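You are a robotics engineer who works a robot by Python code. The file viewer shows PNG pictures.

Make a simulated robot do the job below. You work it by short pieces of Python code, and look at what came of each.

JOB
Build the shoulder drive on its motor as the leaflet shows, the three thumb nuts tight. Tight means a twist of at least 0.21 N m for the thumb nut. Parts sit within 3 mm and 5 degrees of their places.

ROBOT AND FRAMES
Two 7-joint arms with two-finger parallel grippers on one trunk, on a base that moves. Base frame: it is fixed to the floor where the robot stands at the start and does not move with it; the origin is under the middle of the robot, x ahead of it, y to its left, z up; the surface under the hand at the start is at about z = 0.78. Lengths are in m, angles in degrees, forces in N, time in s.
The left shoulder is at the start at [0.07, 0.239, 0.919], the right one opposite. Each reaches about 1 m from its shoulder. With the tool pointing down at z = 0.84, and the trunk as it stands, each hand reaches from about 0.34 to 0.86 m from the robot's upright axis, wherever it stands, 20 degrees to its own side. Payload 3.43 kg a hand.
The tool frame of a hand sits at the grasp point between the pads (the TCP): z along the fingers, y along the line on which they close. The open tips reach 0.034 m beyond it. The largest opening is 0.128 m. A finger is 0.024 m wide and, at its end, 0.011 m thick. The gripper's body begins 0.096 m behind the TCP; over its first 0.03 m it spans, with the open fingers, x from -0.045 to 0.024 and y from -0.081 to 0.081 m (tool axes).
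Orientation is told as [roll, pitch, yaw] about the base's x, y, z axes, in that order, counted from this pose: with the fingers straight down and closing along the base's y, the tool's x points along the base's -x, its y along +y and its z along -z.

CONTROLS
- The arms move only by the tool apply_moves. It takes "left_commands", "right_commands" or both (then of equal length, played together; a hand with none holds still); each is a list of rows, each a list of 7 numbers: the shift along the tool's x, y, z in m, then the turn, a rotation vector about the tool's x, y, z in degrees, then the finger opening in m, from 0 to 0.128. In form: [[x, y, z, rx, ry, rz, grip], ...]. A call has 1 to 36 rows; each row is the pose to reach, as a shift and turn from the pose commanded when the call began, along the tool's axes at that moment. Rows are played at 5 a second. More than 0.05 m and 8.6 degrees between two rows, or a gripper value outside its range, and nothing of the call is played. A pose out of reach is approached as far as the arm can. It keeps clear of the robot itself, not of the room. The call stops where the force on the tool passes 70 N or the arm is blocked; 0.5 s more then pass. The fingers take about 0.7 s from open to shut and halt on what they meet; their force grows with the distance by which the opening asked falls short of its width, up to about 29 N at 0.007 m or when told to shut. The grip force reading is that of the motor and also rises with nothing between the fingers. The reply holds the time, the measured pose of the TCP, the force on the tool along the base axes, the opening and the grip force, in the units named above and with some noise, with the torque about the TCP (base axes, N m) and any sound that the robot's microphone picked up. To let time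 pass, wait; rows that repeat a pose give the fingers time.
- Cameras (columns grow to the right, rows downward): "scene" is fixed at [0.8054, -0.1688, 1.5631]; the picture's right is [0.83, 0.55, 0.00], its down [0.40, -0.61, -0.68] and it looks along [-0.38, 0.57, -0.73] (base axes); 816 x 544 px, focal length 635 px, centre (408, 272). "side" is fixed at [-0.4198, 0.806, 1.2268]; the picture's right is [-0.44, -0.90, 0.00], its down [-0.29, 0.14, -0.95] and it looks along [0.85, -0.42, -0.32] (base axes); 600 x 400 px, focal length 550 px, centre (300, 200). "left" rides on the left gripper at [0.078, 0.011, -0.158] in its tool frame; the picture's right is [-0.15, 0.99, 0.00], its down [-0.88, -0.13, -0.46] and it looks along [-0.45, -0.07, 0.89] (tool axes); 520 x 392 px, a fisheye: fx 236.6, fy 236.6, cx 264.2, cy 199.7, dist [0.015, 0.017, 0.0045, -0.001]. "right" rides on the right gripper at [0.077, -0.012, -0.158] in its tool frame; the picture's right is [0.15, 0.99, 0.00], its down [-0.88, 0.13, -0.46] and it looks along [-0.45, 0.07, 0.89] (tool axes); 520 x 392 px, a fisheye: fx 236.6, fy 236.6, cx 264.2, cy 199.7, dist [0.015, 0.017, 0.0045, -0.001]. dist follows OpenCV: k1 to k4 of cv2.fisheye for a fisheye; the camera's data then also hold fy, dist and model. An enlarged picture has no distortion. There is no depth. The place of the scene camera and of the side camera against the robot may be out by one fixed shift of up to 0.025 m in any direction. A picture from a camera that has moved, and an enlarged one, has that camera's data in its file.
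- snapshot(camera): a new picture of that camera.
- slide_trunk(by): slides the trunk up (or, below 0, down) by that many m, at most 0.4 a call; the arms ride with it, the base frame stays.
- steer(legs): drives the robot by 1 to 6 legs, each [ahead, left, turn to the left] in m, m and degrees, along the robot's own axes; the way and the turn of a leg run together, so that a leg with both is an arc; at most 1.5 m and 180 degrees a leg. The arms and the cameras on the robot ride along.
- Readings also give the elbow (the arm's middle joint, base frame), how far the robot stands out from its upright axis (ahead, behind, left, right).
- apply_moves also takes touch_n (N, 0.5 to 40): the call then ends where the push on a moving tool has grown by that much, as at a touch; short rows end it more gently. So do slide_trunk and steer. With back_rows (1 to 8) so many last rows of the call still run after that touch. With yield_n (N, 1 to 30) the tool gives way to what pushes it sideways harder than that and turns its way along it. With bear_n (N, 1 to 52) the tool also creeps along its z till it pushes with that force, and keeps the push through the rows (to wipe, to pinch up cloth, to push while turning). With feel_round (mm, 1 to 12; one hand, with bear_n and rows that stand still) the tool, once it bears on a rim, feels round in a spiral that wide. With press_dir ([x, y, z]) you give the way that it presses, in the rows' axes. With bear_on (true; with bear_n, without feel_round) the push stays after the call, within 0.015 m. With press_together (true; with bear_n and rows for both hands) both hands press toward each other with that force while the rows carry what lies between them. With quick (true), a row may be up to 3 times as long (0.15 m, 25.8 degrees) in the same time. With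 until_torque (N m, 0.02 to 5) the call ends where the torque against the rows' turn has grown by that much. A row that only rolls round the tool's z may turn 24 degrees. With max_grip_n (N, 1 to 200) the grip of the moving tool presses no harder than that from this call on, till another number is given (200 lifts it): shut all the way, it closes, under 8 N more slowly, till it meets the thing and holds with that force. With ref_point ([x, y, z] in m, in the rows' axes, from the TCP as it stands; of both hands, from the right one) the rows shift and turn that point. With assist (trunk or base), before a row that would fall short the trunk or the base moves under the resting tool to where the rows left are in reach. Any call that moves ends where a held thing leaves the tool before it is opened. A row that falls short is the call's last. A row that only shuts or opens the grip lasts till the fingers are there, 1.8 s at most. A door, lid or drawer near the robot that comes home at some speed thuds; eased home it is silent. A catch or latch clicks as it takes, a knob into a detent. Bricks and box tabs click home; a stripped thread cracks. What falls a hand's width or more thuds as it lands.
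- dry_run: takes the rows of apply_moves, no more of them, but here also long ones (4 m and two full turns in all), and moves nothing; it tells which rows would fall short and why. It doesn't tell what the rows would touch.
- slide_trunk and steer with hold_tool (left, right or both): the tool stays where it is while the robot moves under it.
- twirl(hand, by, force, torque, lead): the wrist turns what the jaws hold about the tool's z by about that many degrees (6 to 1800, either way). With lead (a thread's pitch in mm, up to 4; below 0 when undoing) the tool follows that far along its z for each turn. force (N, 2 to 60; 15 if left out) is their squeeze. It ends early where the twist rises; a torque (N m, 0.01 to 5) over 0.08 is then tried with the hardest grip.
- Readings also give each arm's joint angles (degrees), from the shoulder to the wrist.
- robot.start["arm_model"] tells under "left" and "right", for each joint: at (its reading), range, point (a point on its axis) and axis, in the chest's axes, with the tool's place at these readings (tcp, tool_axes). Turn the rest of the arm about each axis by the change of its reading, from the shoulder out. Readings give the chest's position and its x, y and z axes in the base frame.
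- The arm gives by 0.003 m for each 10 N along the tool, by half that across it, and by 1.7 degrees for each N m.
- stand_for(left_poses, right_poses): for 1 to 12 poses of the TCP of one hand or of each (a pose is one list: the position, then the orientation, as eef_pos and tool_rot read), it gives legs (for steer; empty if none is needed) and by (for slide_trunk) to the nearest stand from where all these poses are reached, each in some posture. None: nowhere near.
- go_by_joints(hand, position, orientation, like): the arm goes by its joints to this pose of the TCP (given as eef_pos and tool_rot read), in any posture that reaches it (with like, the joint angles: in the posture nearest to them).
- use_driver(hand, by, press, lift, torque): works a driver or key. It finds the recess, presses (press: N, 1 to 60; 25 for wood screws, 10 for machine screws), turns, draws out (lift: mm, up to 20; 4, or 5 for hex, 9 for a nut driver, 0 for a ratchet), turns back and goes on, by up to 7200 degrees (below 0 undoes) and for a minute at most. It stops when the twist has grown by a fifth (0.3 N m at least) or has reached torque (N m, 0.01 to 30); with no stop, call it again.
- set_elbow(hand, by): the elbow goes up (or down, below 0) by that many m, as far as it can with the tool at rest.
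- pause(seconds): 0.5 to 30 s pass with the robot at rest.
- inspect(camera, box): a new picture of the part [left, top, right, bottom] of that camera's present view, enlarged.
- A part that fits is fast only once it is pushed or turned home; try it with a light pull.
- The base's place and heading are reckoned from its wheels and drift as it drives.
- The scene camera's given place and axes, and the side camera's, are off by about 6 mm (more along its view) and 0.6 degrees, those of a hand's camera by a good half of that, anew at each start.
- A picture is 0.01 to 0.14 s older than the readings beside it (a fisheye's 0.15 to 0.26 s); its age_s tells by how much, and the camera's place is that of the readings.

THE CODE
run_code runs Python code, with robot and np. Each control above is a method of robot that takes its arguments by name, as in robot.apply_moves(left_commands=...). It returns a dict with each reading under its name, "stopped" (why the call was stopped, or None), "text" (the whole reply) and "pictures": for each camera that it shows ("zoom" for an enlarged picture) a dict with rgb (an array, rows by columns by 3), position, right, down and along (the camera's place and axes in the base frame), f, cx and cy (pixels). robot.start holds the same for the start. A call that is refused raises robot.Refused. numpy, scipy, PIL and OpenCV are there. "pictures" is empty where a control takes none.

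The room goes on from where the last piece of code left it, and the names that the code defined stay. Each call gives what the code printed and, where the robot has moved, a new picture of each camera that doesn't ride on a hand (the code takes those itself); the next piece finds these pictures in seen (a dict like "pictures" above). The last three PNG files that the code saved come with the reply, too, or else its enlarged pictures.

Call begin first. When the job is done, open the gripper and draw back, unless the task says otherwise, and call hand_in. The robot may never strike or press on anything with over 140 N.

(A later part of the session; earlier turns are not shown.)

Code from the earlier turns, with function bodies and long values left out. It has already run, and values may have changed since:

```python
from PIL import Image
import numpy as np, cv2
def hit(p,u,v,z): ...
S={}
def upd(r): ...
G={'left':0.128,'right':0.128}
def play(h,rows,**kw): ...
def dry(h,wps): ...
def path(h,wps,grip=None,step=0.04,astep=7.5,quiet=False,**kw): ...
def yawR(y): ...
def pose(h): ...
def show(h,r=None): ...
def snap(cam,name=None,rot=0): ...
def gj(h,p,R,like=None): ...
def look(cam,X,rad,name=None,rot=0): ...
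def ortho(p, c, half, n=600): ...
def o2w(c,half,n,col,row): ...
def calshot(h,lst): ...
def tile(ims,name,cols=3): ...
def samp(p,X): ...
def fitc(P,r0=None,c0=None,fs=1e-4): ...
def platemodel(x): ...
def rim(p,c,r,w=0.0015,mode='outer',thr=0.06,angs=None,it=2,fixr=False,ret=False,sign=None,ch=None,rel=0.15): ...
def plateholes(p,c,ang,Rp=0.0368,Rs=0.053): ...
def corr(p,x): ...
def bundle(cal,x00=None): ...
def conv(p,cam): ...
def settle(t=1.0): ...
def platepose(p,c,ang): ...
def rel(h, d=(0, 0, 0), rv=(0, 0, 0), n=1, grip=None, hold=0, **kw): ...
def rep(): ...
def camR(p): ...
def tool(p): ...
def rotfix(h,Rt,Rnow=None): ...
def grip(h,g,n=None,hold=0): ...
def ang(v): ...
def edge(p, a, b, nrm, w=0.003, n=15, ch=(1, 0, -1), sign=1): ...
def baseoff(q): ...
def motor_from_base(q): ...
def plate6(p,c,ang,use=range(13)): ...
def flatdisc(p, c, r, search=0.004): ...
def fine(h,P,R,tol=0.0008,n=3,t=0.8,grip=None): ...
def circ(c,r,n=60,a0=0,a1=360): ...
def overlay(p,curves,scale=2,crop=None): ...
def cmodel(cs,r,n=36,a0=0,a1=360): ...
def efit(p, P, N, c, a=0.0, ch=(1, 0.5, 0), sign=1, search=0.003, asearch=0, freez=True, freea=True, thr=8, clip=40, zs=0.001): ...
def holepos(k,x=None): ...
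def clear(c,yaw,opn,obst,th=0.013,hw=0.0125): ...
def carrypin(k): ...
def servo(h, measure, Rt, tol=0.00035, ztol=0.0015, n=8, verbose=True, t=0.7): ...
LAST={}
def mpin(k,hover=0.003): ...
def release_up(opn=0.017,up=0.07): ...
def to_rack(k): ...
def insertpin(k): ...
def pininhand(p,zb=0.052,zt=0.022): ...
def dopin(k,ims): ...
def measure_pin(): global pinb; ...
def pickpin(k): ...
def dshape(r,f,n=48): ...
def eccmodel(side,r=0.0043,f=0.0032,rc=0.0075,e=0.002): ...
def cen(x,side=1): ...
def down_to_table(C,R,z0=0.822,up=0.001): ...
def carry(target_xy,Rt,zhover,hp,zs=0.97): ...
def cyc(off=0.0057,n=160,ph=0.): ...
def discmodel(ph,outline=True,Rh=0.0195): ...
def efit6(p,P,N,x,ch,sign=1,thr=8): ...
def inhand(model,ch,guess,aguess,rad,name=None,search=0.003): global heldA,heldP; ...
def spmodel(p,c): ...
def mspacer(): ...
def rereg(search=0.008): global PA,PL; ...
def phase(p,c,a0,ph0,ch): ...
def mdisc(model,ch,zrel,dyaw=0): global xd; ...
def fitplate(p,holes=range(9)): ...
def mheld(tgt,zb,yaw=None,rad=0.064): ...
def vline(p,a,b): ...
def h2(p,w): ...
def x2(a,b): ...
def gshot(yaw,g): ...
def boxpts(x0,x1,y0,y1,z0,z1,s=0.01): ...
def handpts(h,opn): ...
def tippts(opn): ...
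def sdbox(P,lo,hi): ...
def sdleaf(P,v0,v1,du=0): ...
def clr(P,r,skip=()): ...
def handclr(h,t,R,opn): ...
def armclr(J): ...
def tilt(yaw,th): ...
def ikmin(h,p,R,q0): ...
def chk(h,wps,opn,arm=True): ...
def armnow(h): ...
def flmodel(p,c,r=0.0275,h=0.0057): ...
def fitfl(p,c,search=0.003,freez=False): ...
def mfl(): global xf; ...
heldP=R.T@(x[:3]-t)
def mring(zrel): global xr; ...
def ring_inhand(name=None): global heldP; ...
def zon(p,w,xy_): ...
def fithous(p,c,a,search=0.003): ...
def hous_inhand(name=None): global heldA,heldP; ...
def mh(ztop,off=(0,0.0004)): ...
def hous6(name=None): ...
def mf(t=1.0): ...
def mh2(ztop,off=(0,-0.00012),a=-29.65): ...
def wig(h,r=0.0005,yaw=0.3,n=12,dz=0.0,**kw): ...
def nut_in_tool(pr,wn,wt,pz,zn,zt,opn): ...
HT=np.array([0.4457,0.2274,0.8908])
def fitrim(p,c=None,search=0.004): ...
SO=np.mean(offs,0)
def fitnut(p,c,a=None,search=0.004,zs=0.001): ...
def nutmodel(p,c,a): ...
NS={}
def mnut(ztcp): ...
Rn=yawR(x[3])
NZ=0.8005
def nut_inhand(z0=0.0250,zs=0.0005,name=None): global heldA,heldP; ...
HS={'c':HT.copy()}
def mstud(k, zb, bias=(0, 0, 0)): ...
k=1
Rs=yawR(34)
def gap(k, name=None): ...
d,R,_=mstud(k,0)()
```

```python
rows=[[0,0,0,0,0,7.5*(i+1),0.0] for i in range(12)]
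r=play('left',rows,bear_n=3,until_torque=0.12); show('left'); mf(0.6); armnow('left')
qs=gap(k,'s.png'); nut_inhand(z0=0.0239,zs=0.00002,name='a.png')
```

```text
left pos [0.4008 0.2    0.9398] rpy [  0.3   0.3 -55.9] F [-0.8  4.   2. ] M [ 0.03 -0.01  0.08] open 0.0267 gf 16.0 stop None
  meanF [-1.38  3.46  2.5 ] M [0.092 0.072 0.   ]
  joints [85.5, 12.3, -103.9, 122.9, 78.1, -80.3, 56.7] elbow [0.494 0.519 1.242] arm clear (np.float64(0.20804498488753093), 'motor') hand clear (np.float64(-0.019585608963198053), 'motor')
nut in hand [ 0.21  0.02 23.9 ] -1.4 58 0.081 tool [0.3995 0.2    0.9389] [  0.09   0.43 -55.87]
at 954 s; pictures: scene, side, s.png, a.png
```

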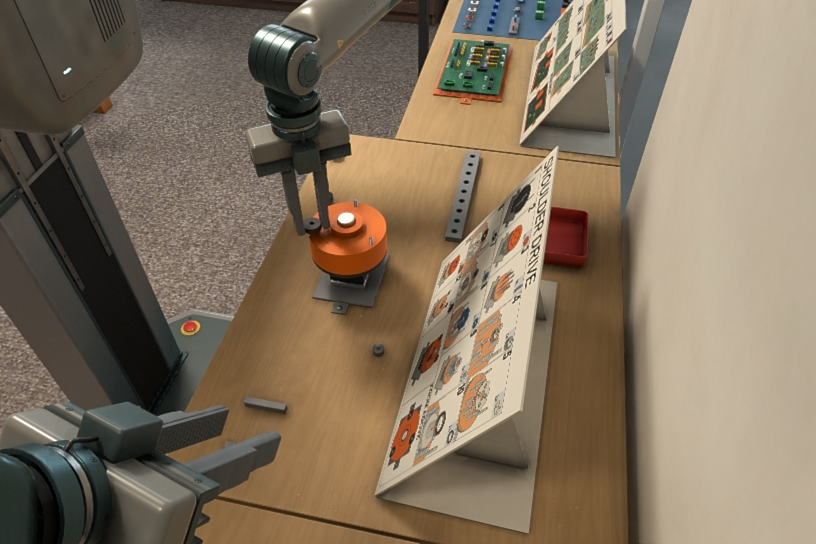

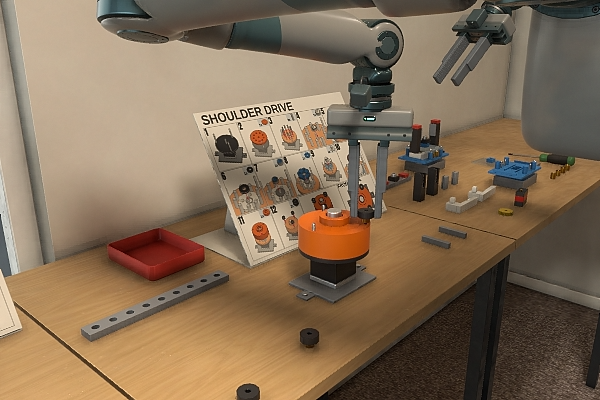

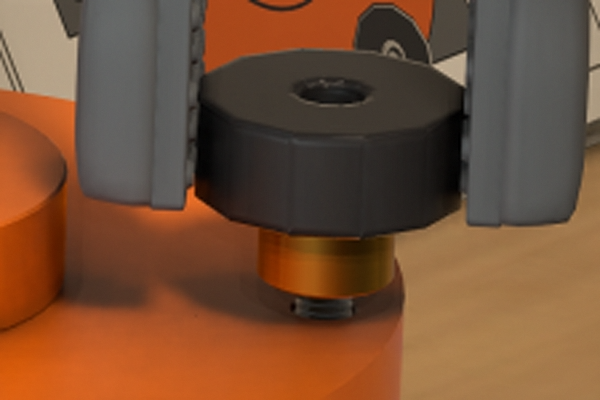

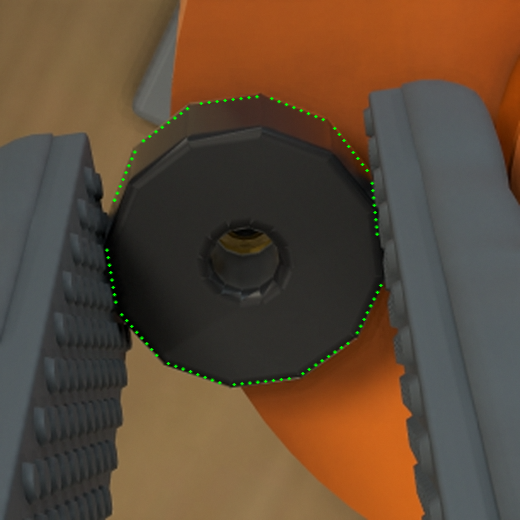

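```python
grip('left',0.036); 
rel('left',[0,0,0.004],n=2); 
rows=[[0,0,0,0,0,-15*(i+1),0.036] for i in range(6)]; play('left',rows); settle(0.7); show('left')
def mnut2(ztop,depth=0.0065,x0=0.0003):
    # centre the open fingers on a nut whose top is at ztop (over the housing's top)
    def f():
        p=look('left',HS['c'],0.07); c,n,e,X=fitrim(p,HS['c'],0.004); t,R=tool(p); assert n>45,n
        top=c+[SO[k][0],SO[k][1],ztop]; B=t+R@[x0,0,0.0343-depth]; LAST.update(p=p,c=c,X=X,n=n,t=t,R=R)
        return top-B,R,None
    return f
print(servo('left',mnut2(0.0239,0.0062),yawR(34),tol=0.0004,ztol=0.0007,n=6)); show('left')
qs=gap(k,'s.png'); t,R=pose('left'); look('left',t+R@[0,0,0.03],0.03,'a.png');
```

```text
left pos [0.3998 0.1997 0.939 ] rpy [  0.2  -0.2 -55.9] F [1.4 0.1 0.1] M [-0.02 -0.02  0.01] open 0.0356 gf 0.0 stop None
left pos [0.4011 0.1998 0.9435] rpy [-0.1 -0.3 34.1] F [ 0.4 -0.6 -0.2] M [-0.02 -0.    0.06] open 0.0356 gf 0.1 stop None
  err [0.19 0.33 0.51] None [-0.2 -0.4 34.1]
(True, array([0.0002, 0.0003, 0.0005]))
left pos [0.4011 0.1998 0.9435] rpy [-0.1 -0.3 34.1] F [ 0.4 -0.6 -0.2] M [-0.02 -0.    0.06] open 0.0356 gf 0.1 stop None
at 958 s; pictures: scene, side, s.png, a.png
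```

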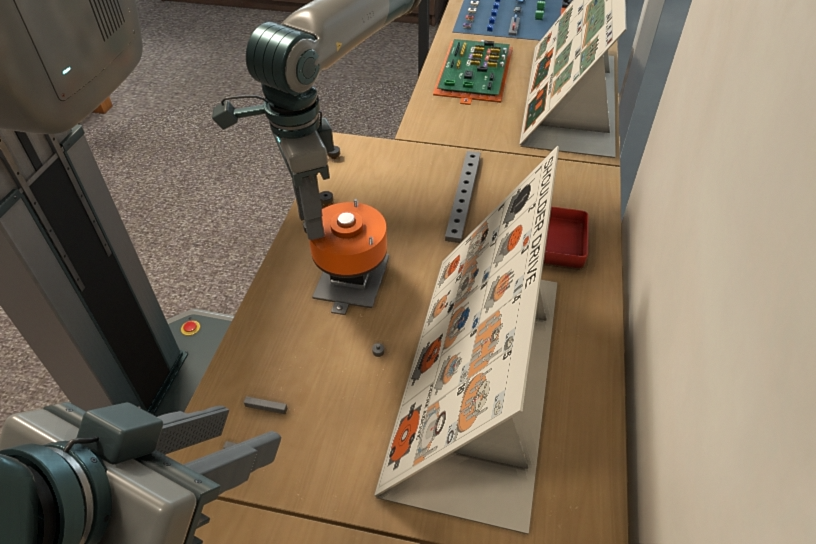

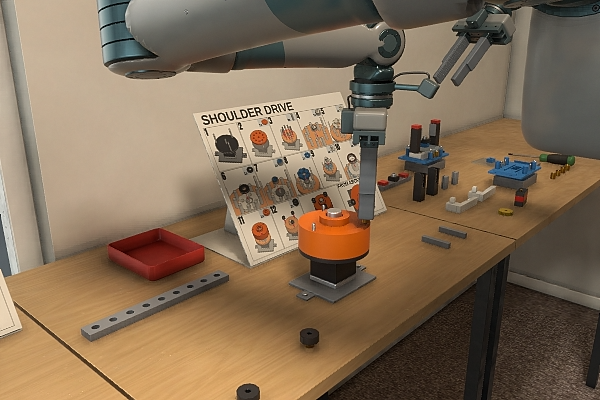

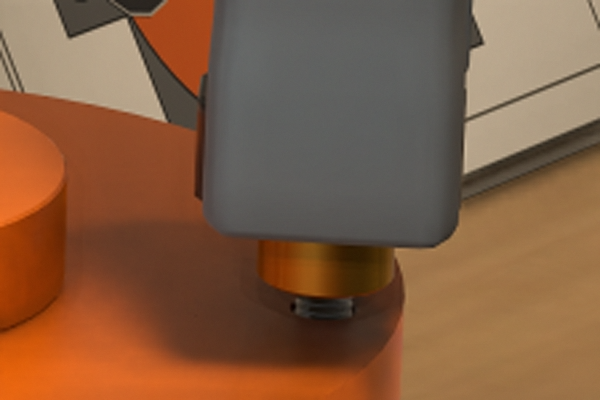

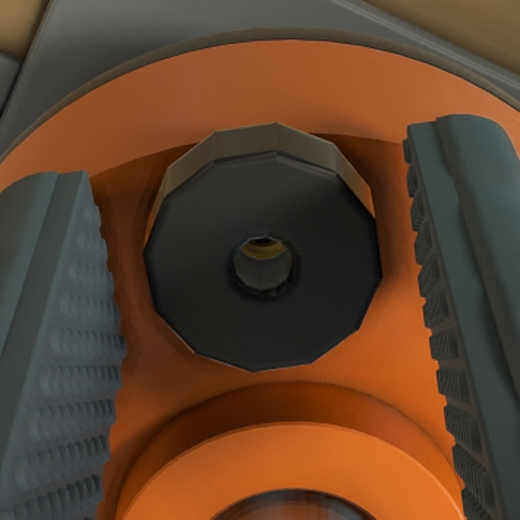

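```python
grip('left',0.036,200)
r=upd(robot.twirl(hand='left',by=360,force=15,lead=1.0)); print(r['text']); G['left']=S['left_opening']; show('left')
qs=gap(k,'s.png'); t,R=pose('left'); look('left',t+R@[0,0,0.03],0.03,'a.png');
```

```text
left pos [0.4011 0.1996 0.9434] rpy [-0.1 -0.3 34.1] F [-0.5  0.4  0.4] M [-0.02  0.05  0.  ] open 0.0356 gf 0.1 stop None
clock: 976.2
left_eef_pos: [0.3016, 0.331, 0.9425]
left_tool_rot: [0.2, 0.2, -124.8]
left_wrist_force: [0.1, 0.0, 0.6]
left_mean force: [0.31, 0.08, -0.01]
left_moment: [0.0, -0.02, 0.0]
left_opening: 0.0419
left_grip_force: 0.0
left_joint angles: [84.8, 12.5, -103.6, 123.2, 77.1, -80.6, -33.2]
left_elbow: [0.2735, 0.6623, 1.2427]
right_eef_pos: [0.5572, -0.0514, 1.1009]
right_tool_rot: [0.0, -44.6, 96.5]
right_wrist_force: [0.6, -0.2, 0.3]
right_mean force: [0.09, -0.13, 0.13]
right_moment: [0.0, -0.01, 0.01]
right_opening: 0.0418
right_grip_force: 0.1
right_joint angles: [82.4, 87.5, -84.4, 99.8, 131.0, -69.9, -71.6]
right_elbow: [0.2701, -0.371, 1.2864]
trunk travel left (down, up): [-0.765, 0.175]
robot x, y, heading: [-0.0792, 0.2047, 21.3]
stands out: [0.571, 0.299, 0.375, 0.74]
chest position: [-0.0759, 0.2041, 1.2878]
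chest axes: [[0.9341, 0.3569, -0.0032], [-0.3569, 0.9341, 0.0021], [0.0038, -0.0008, 1.0]]
fingers rolled: 360.0
strokes: 3
left pos [0.4009 0.1995 0.9425] rpy [   0.2    0.2 -146. ] F [ 0.1 -0.   0.6] M [-0.01 -0.02  0.  ] open 0.0419 gf 0.0 stop None
at 976 s; pictures: scene, side, s.png, a.png
```

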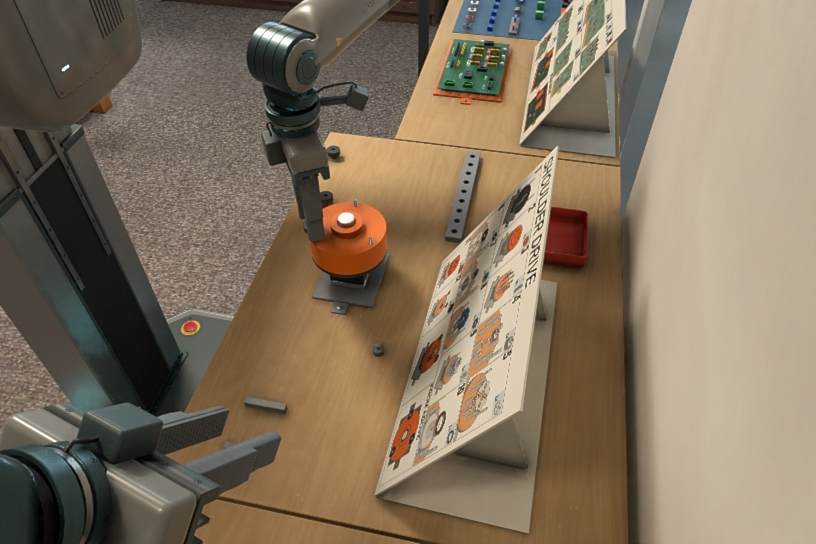

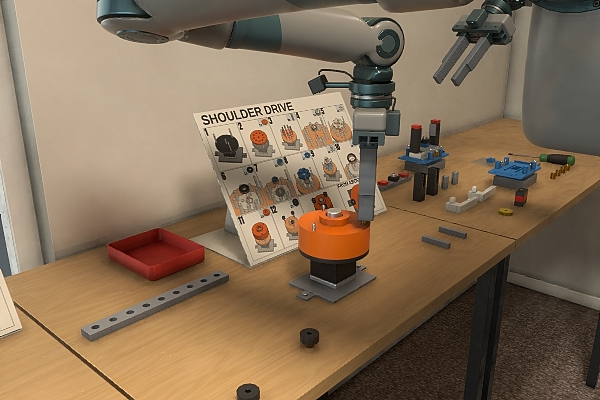

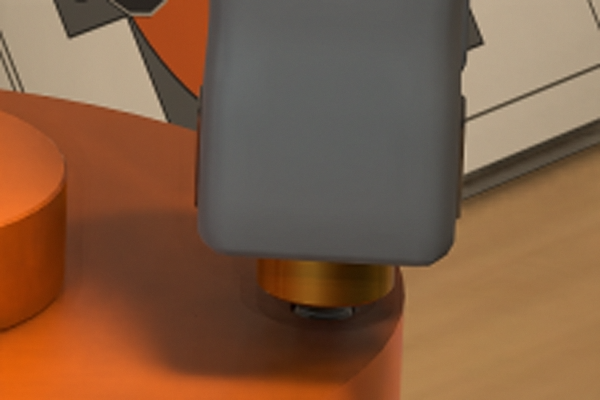

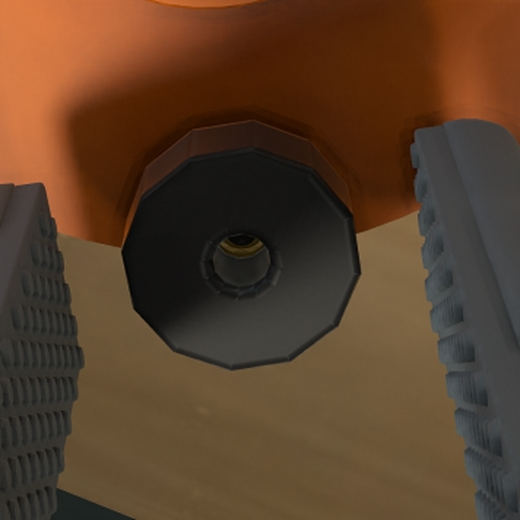

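```python
r=upd(robot.twirl(hand='left',by=1200,force=15,lead=1.0)); print(r['stopped'],r['text'][r['text'].find('chest axes'):]); G['left']=S['left_opening']; show('left'); print(S['left_joint angles'])
qs=gap(k,'s.png'); t,R=pose('left'); look('left',t+R@[0,0,0.03],0.03,'a.png');
```

```text
it turns too hard, or the strokes slip, at about 0.26 N m chest axes: [[0.9341, 0.3569, -0.0032], [-0.3569, 0.9341, 0.0021], [0.0038, -0.0008, 1.0]]
fingers rolled: 1026.0
strokes: 9
stopped: it turns too hard, or the strokes slip, at about 0.26 N m
left pos [0.4007 0.1997 0.941 ] rpy [  0.1  -0.1 174.1] F [ 0.2 -0.4  0. ] M [ 0.01  0.02 -0.01] open 0.0413 gf 0.1 stop it turns too hard, or the strokes slip, at about 0.26 N m
[80.6, 13.5, -99.6, 123.0, 75.6, -85.0, -74.7]
at 1049 s; pictures: scene, side, s.png, a.png
```

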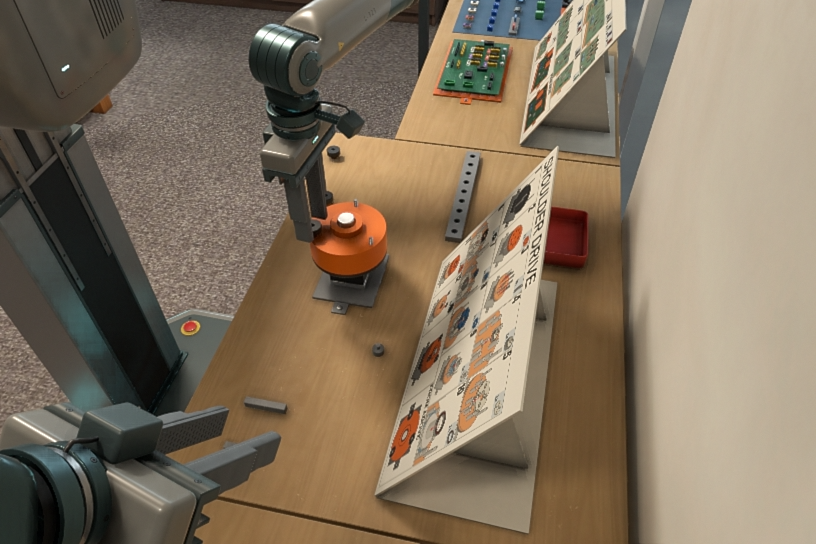

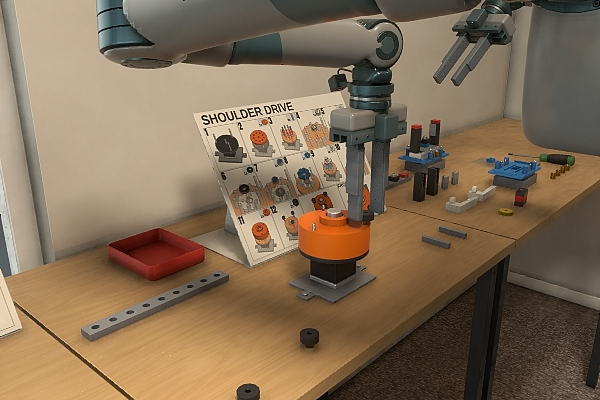

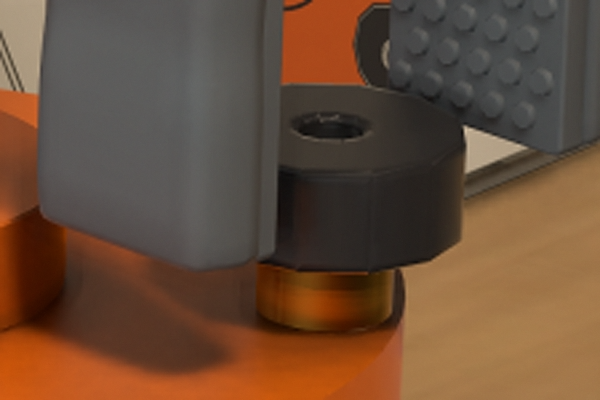

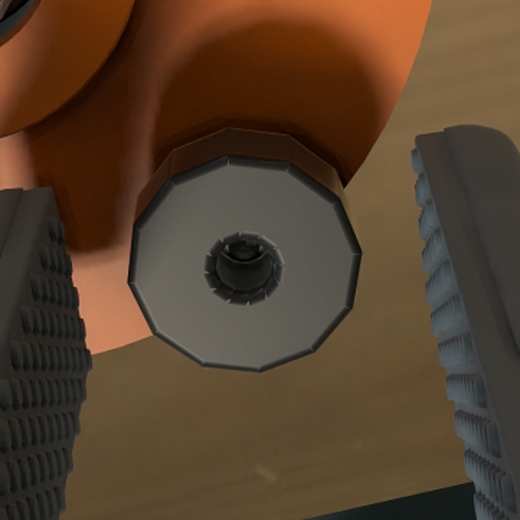

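```python
G['left']=0.042
rel('left',[0,0,0.045],n=3); t,R=pose('left')
path('left',[(t,yawR(-120)),(t+[0,0,0.01],yawR(-50)),([0.40,0.26,1.0],yawR(0))],astep=8); armnow('left')
wps=[([0.36,0.40,0.96],yawR(0)),([0.345,0.40,0.90],yawR(0))]; chk('left',wps,0.042); dry('left',wps)
path('left',wps); settle(0.7); armnow('left')
pl=snap('left','l.png'); p=look('left',[0.345,0.40,0.80],0.04,'a.png')
```

```text
left pos [0.3998 0.2603 1.0002] rpy [ 0.  -0.3  0.1] F [ 0.3 -0.1 -0.5] M [-0.05  0.01 -0.01] open 0.0413 gf 0.1 stop None
  joints [77.8, 22.2, -86.3, 131.6, 80.5, -96.8, 108.8] elbow [0.474 0.589 1.202] arm clear (np.float64(0.22226346613549386), 'leaf2') hand clear (np.float64(0.04083763860993617), 'motor')
[0.36 0.4  0.96] hand 0.021 motor arm 0.234 leaf2 [ 72.  46. -90. 144.  73. -93.  98.] elbow [0.38 0.74 1.19] miss 0.001
[0.345 0.4   0.9  ] hand 0.064 motor arm 0.192 motor [ 65.  45. -95. 143.  61. -90.  98.] elbow [0.36 0.74 1.15] miss 0.0
every row is in reach
left pos [0.3626 0.3923 0.961 ] rpy [-0.3  0.3 -0.2] F [-0.1 -1.   0.2] M [-0.02  0.03  0.01] open 0.0413 gf 0.1 stop None
  joints [73.1, 43.9, -90.1, 144.3, 73.3, -92.6, 100.2] elbow [0.389 0.732 1.187] arm clear (np.float64(0.24622602139806626), 'motor') hand clear (np.float64(0.061856887109829055), 'motor')
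at 1058 s; pictures: scene, side, l.png, a.png
```

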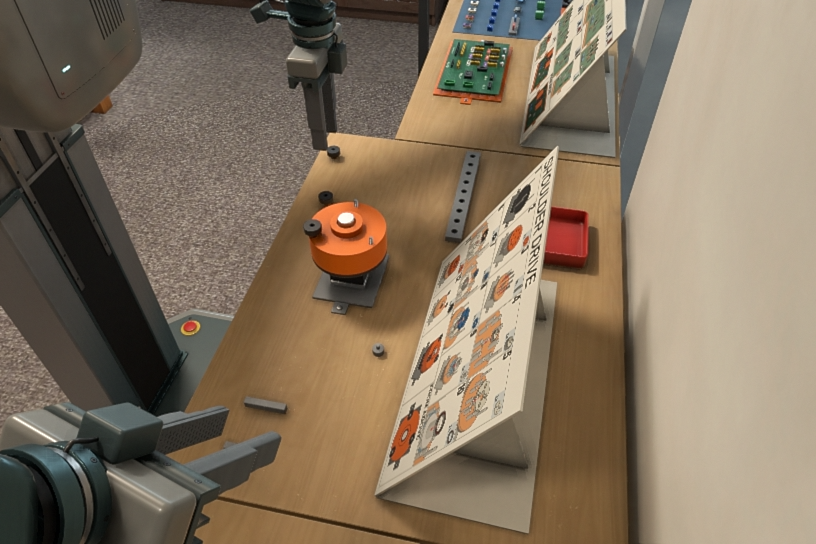

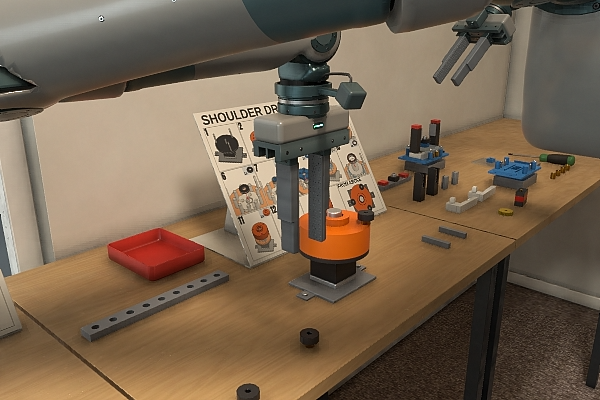

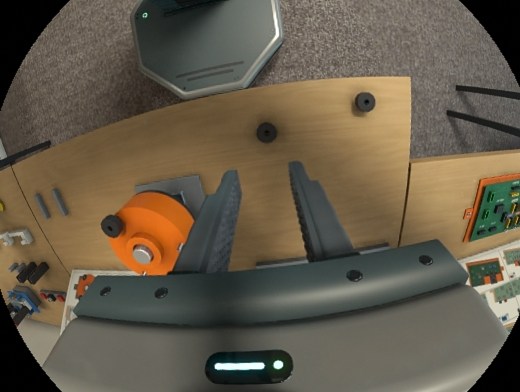

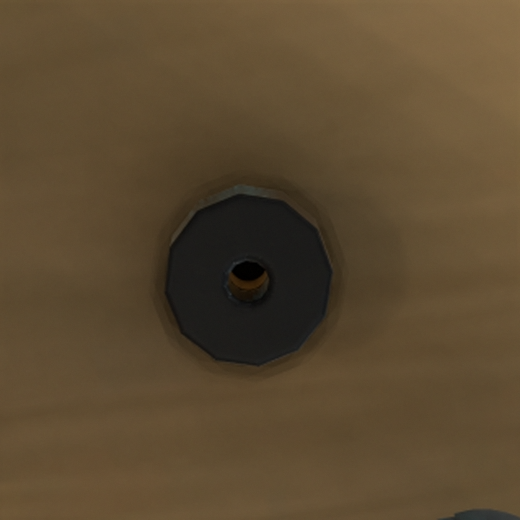

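```python
N1=hit(pl,365,102,NZ); N2=hit(pl,267,132,NZ); print(N1,N2)
r=upd(robot.slide_trunk(by=1.385-S['chest position'][2],hold_tool='left')); print(r['stopped'],S['chest position']); settle(0.5); show('left'); armnow('left')
for N in (N2,N1): 
    chk('left',[([N[0],N[1],0.90],yawR(0)),([N[0],N[1],0.826],yawR(0)),([N[0],N[1],0.90],yawR(0)),([0.42,0.35,0.99],yawR(0))],0.042)
chk('left',[([0.49,0.2,0.99],yawR(0)),([0.49,0.2,0.94],yawR(0))],0.042)
```

```text
[0.317  0.5356 0.8005] [0.3441 0.3987 0.8005]
None [-0.0761, 0.207, 1.3847]
left pos [0.3624 0.3919 0.9589] rpy [-0.3  0.3 -0.1] F [-0.3 -1.4  1.4] M [ 0.   -0.02  0.  ] open 0.0413 gf 0.1 stop None
  joints [62.9, 43.8, -97.2, 137.1, 57.7, -86.9, 95.6] elbow [0.365 0.735 1.232] arm clear (np.float64(0.24422349307320568), 'motor') hand clear (np.float64(0.0610103996571859), 'motor')
[0.3441 0.3987 0.9   ] hand 0.06 motor arm 0.191 motor [  57.   44. -101.  133.   49.  -83.   95.] elbow [0.35 0.73 1.2 ] miss 0.0
[0.3441 0.3987 0.826 ] hand 0.036 motor arm 0.128 motor [  51.   42. -104.  124.   42.  -76.   92.] elbow [0.33 0.72 1.17] miss 0.0
[0.3441 0.3987 0.9   ] hand 0.037 motor arm 0.175 motor [  57.   44. -101.  133.   49.  -83.   95.] elbow [0.35 0.73 1.2 ] miss 0.0
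[0.42 0.35 0.99] hand 0.032 motor arm 0.214 motor [ 68.  37. -93. 129.  66. -88.  93.] elbow [0.41 0.69 1.25] miss 0.0
[0.317  0.5356 0.9   ] hand 0.075 motor arm 0.244 motor [  56.   66. -104.  136.   46.  -71.   79.] elbow [0.24 0.84 1.27] miss 0.0
[0.317  0.5356 0.826 ] hand 0.05 table arm 0.236 table [  50.   62. -106.  126.   40.  -64.   80.] elbow [0.24 0.82 1.23] miss 0.0
[0.317  0.5356 0.9   ] hand 0.068 table arm 0.267 motor [  56.   66. -104.  136.   46.  -71.   79.] elbow [0.24 0.84 1.27] miss 0.0
[0.42 0.35 0.99] hand 0.036 motor arm 0.249 motor [ 69.  37. -94. 129.  66. -88.  93.] elbow [0.41 0.69 1.25] miss 0.0
[0.49 0.2  0.99] hand 0.01 motor arm 0.237 motor [ 70.  15. -91. 106.  70. -90.  92.] elbow [0.47 0.54 1.24] miss 0.0
[0.49 0.2  0.94] hand -0.019 motor arm 0.206 motor [ 66.  15. -93. 103.  65. -86.  90.] elbow [0.46 0.53 1.21] miss 0.0
at 1061 s; pictures: scene, side
```

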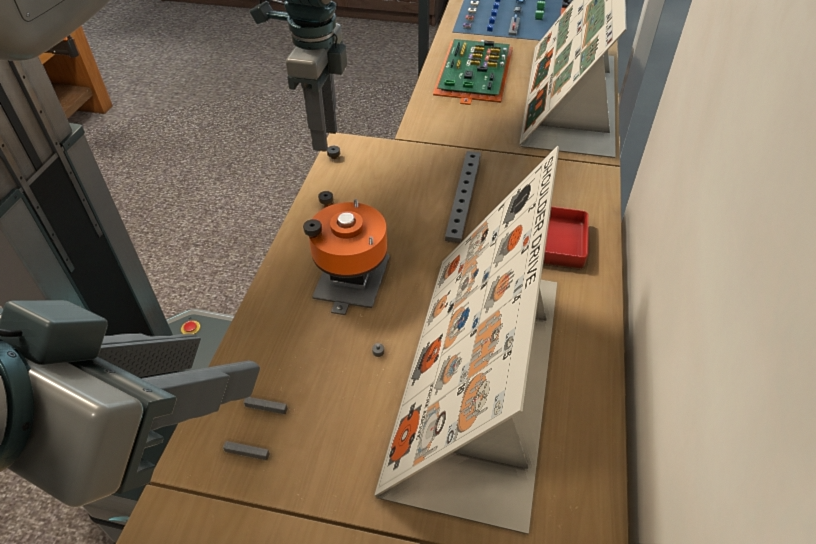

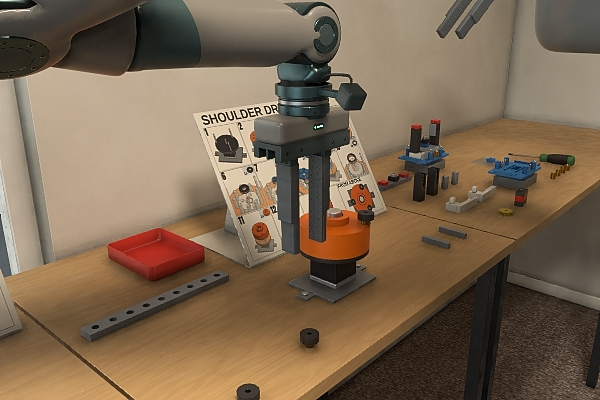

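```python
def approach_nut(N):
    global Rn
    path('left',[([N[0],N[1],0.885],yawR(0))],step=0.03); settle(0.6)
    p=look('left',np.r_[N[:2],NZ],0.03); x,n,e,X=fitnut(p,np.r_[N[:2],NZ],search=0.006,zs=0.0003); print(x,n,e); assert n>55
    a=(x[3]+15)%30-15; NS.update(c=np.r_[x[:2],NZ],a=a); Rn=yawR(a)
    path('left',[([x[0],x[1],0.845],Rn)],step=0.015); settle(0.6)
    print(servo('left',mnut(0.844),Rn,tol=0.001,ztol=0.002,n=4))
    r=rel('left',[0,0,0.8262-pose('left')[0][2]],n=5,touch_n=4); assert not r['stopped']; settle(0.6)
    print(servo('left',mnut(0.8260),Rn,tol=0.00035,ztol=0.0009,n=8)); show('left'); print(LAST['x'],LAST['n'])
    Image.fromarray(overlay(LAST['p'],[LAST['X']],1)).save('a.png'); look('side',np.r_[NS['c'][:2],0.797],0.03,'s.png')
approach_nut(N2)
```

```text
left pos [0.3437 0.401  0.8866] rpy [ 0.  -0.2 -0.1] F [-0.2 -0.  -0.3] M [0.02 0.02 0.01] open 0.0413 gf 0.1 stop None
[ 0.3459  0.3994  0.8021 13.3761] 89 0.03937013655287407
left pos [0.345  0.3982 0.8444] rpy [ 0.3  0.2 13.2] F [-0.7  0.4  0.1] M [-0.02 -0.   -0.03] open 0.0413 gf 0.1 stop None
  err [ 1.7  -0.9  -0.29] 0.35 [ 0.2  0.3 13.2]
  err [-0.36 -1.33 -0.07] -0.07 [ 0.4  0.4 13.6]
  err [ 0.04 -0.3   0.65] -0.08 [ 0.3 -0.1 13.7]
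(True, array([ 0.    , -0.0003,  0.0007]))
  err [-0.63  0.17 -0.62] -0.1 [ 0.4 -0.1 13.7]
  err [-0.26  0.37 -0.51] -0.11 [-0.1 -0.1 13.7]
  err [-0.33  0.22 -0.51] -0.11 [-0.1 -0.1 13.7]
  err [-0.29  0.24 -0.51] -0.21 [-0.1 -0.1 13.7]
  err [-0.34  0.24 -0.51] -0.11 [-0.1 -0.1 13.7]
  err [ 0.57 -0.46  0.16] -0.08 [-0.1 -0.  13.7]
  err [ 0.68 -0.64  0.28] -0.16 [-0.1  0.  13.7]
  err [ 0.67 -0.6   0.27] -0.19 [-0.1 -0.  13.7]
(False, array([ 0.0007, -0.0006,  0.0003]))
left pos [0.3464 0.3973 0.8247] rpy [ 0.  -0.2 13.7] F [ 0.  -0.4  0.5] M [-0.03 -0.01  0.04] open 0.0413 gf 0.1 stop None
[ 0.3463  0.3975  0.8005 13.5161] 87
at 1076 s; pictures: scene, side, a.png, s.png
```

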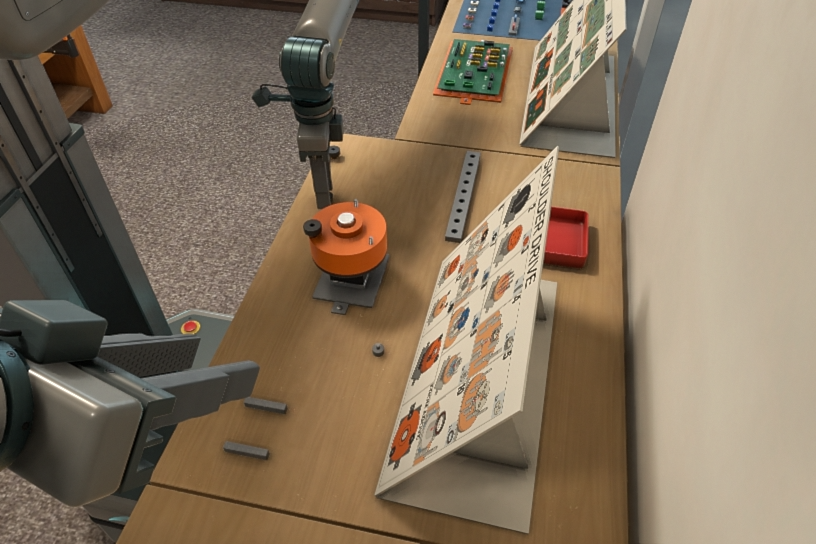

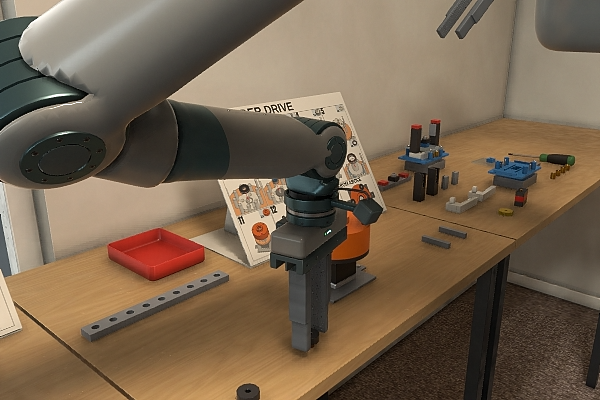

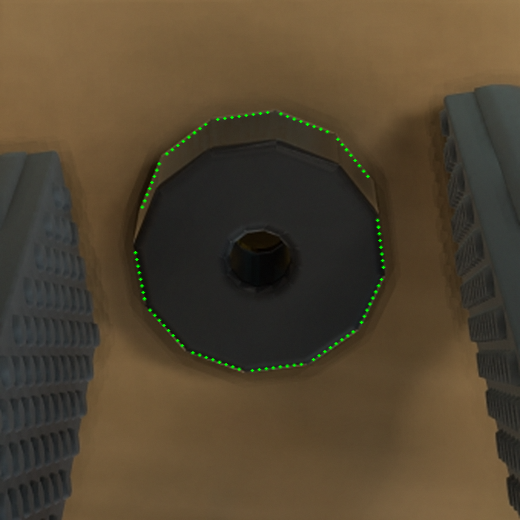

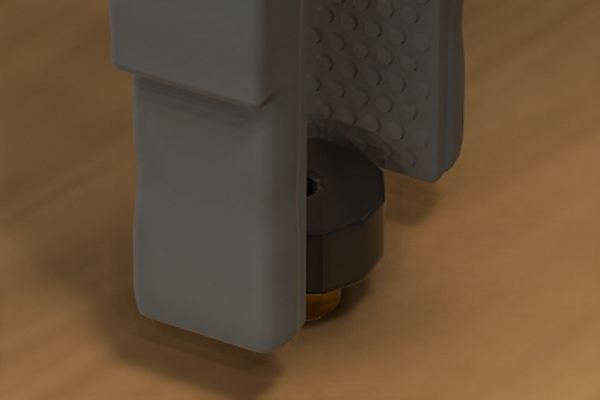

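```python
print(servo('left',mnut(0.8260),Rn,tol=0.0005,ztol=0.001,n=5))
def take_nut():
    global ZH
    d,R,_=mnut(0.826)(); zt=LAST['x'][2]; t,R=tool(LAST['p']); z0=0.5*(t[2]-zt)+0.5*(t[2]-NZ); print('depth guess',t[2]-zt,t[2]-NZ)
    grip('left',0.0,6,hold=2); grip('left',0.0,18,hold=1); settle(0.5)
    r=rel('left',[0,0,0.02],n=4); settle(0.5); nut_inhand(z0=z0,zs=0.002); zf=heldP[2]+0.0019; print('z0',z0,'from fit',zf); ZH=0.5*(z0+zf); nut_inhand(z0=ZH,zs=0.00002,name='a.png')
take_nut()
```

```text
err [ 0.65 -0.61  0.27] -0.07 [-0.1 -0.  13.7]
  err [-0.74  0.86  0.35] -0.1 [-0.1 -0.2 13.7]
  err [-0.28 -0.03 -1.64] -0.02 [-0.1 -0.  13.7]
  err [ 0.17 -0.02  2.04] -0.18 [-0.  -0.  13.6]
  err [-0.53 -0.19  0.43] -0.09 [-0.1 -0.  13.6]
(False, array([-0.0005, -0.0002,  0.0004]))
depth guess 0.025237947984338316 0.02506913594143656
left pos [0.3471 0.3985 0.8268] rpy [-0.2  0.1 13.7] F [1.2 0.1 0.5] M [0.04 0.   0.  ] open 0.0269 gf 7.0 stop None
left pos [0.3472 0.3985 0.8266] rpy [-0.2 -0.2 13.7] F [ 0.8  0.3 -0.2] M [-0.01 -0.02  0.02] open 0.0267 gf 17.1 stop None
nut in hand [ 0.81  0.05 24.44] -0.1 89 0.038 tool [0.3478 0.3979 0.8459] [-0.26 -0.23 13.71]
z0 0.025153541962887438 from fit 0.02633784073654976
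nut in hand [ 0.24 -0.04 25.74] 2.1 60 0.083 tool [0.3478 0.3979 0.8459] [-0.26 -0.23 13.71]
at 1086 s; pictures: scene, side, a.png
```

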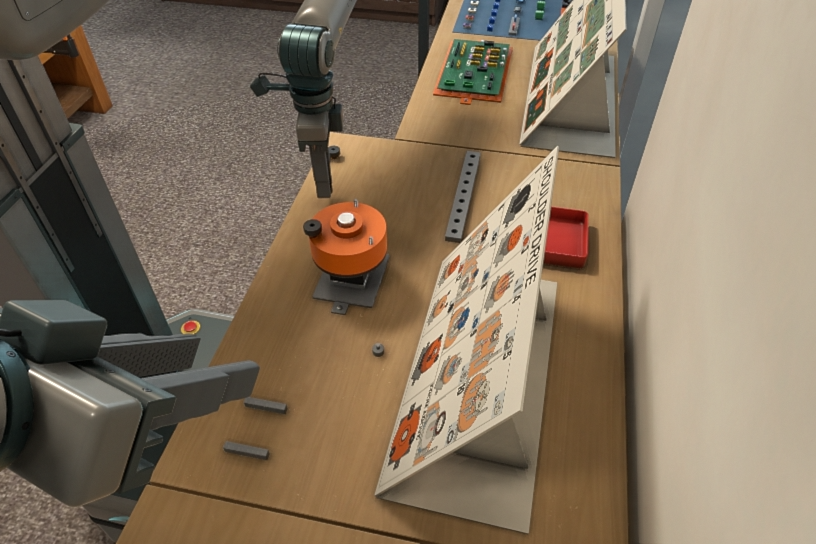

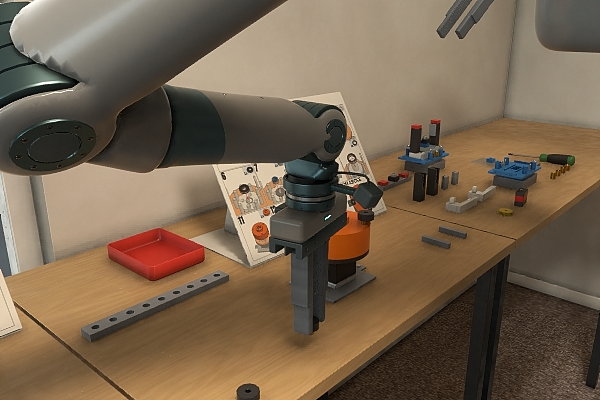

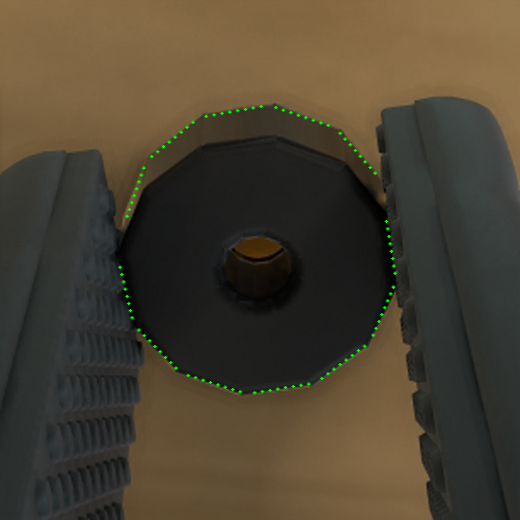

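```python
def to_stud(k,via):
    global Rs
    Rs=yawR(34); Pt=HT+SO[k]+[0,0,heldP[2]+0.020]
    wps=via+[(Pt+[0,0,0.04],Rs),(Pt+[0,0,0.011],Rs)]
    path('left',wps,step=0.03); settle(0.7); armnow('left'); assert np.linalg.norm(pose('left')[0]-wps[-1][0])<0.005
    print(servo('left',mstud(k,0.004),Rs,tol=0.0004,ztol=0.0012,n=8)); show('left'); print(LAST['c'],LAST['n'])
    Image.fromarray(overlay(LAST['p'],[LAST['X']],1)).save('a.png')
    look('side',HT+SO[k]+[0,0,0.004],0.018,'s.png'); look('scene',HT+SO[k]+[0,0,0.004],0.022,'c.png')
k=2
to_stud(k,[([0.35,0.40,0.93],Rn),([0.39,0.37,1.0],Rn)])
```

```text
left pos [0.4904 0.2024 0.9587] rpy [ 0.3  0.1 33.9] F [-0.   0.2 -0.4] M [-0.01  0.    0.03] open 0.0267 gf 16.5 stop None
  joints [63.4, 15.2, -87.4, 104.6, 64.0, -92.3, 122.5] elbow [0.45 0.54 1.2 ] arm clear (np.float64(0.22144678707043433), 'motor') hand clear (np.float64(-0.0007286381714832757), 'motor')
  err [ 1.25 -1.38 -5.93] None [ 0.3 -0.  33.7]
  err [-0.06  0.24 -0.92] None [ 0.4 -0.  33.9]
(True, array([-0.0001,  0.0002, -0.0009]))
left pos [0.4912 0.2006 0.9552] rpy [ 0.5  0.  33.8] F [1.8 0.7 0.8] M [0.01 0.03 0.02] open 0.0267 gf 16.6 stop None
[0.4461 0.2274 0.892 ] 154
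at 1091 s; pictures: scene, side, a.png, s.png, c.png
```

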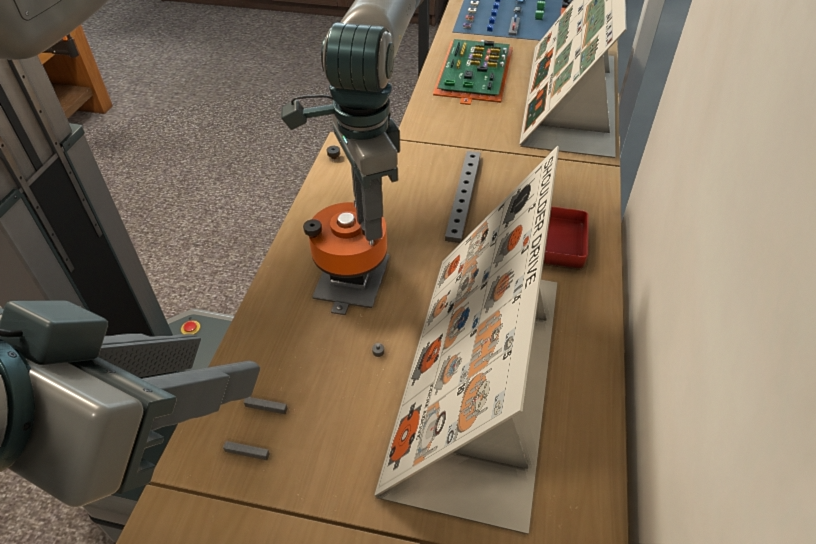

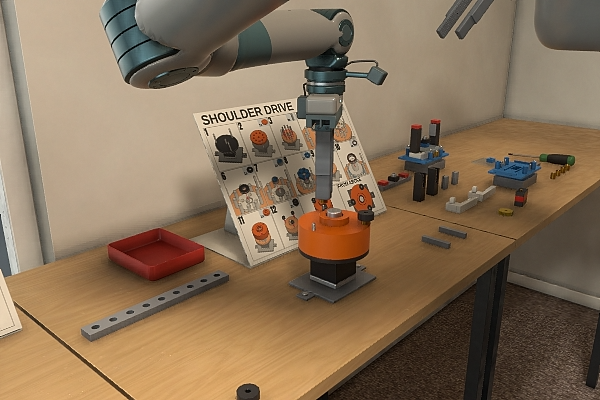

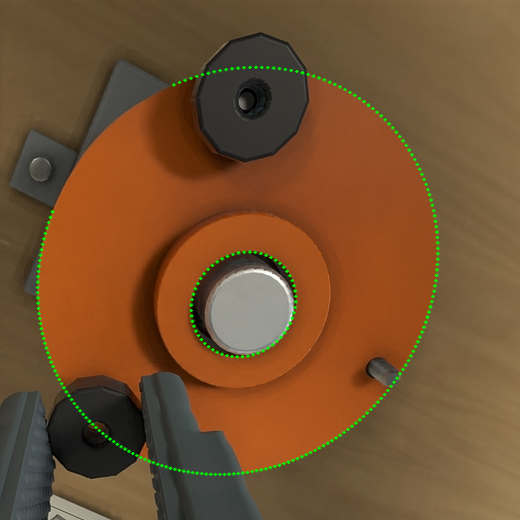

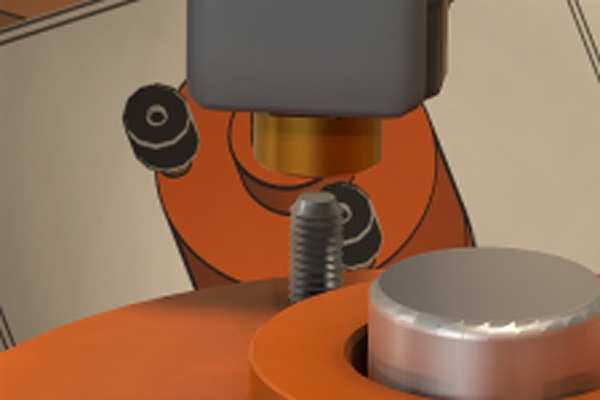

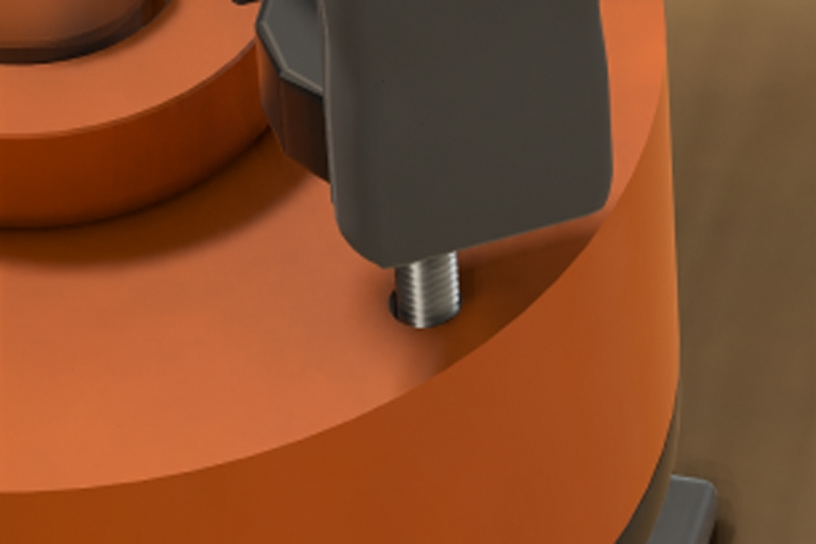

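```python
r=rel('left',[0,0,-0.0135],n=13,touch_n=4); show('left'); mf(0.6)
d,R,_=mstud(k,0)(); print(d*1e3)
if d[2]>0.004:
    r=rel('left',[0,0,0],n=8,bear_n=3); show('left'); mf(0.6); d,R,_=mstud(k,0)(); print(d*1e3)
qs=gap(k,'s.png'); look('scene',HT+SO[k]+[0,0,0.004],0.022,'c.png'); nut_inhand(z0=ZH,zs=0.00002,name='a.png')
```

```text
left pos [0.4918 0.2008 0.9419] rpy [ 0.2 -0.1 33.7] F [ 1.2  1.6 -0.3] M [ 0.04 -0.03 -0.02] open 0.0267 gf 16.1 stop stopped in row 13 (left hand): the force on the tool changed by as much as was asked; the commanded pose now lies on the row's line, as far along as the tool got
  meanF [ 1.54  0.99 -0.07] M [ 0.089  0.008 -0.07 ]
[-0.0239  0.2535  7.3997]
left pos [0.4917 0.2009 0.9418] rpy [ 0.1 -0.2 33.7] F [3.1 2.1 4.5] M [ 0.1  -0.02 -0.03] open 0.0267 gf 16.2 stop None
  meanF [2.37 1.69 4.44] M [ 0.097 -0.081 -0.02 ]
[-0.0672  0.3507  7.6005]
nut in hand [ 0.13 -0.   25.74] 0.3 71 0.061 tool [0.4901 0.2015 0.9427] [ 0.12 -0.14 33.77]
at 1098 s; pictures: scene, side, s.png, c.png, a.png
```

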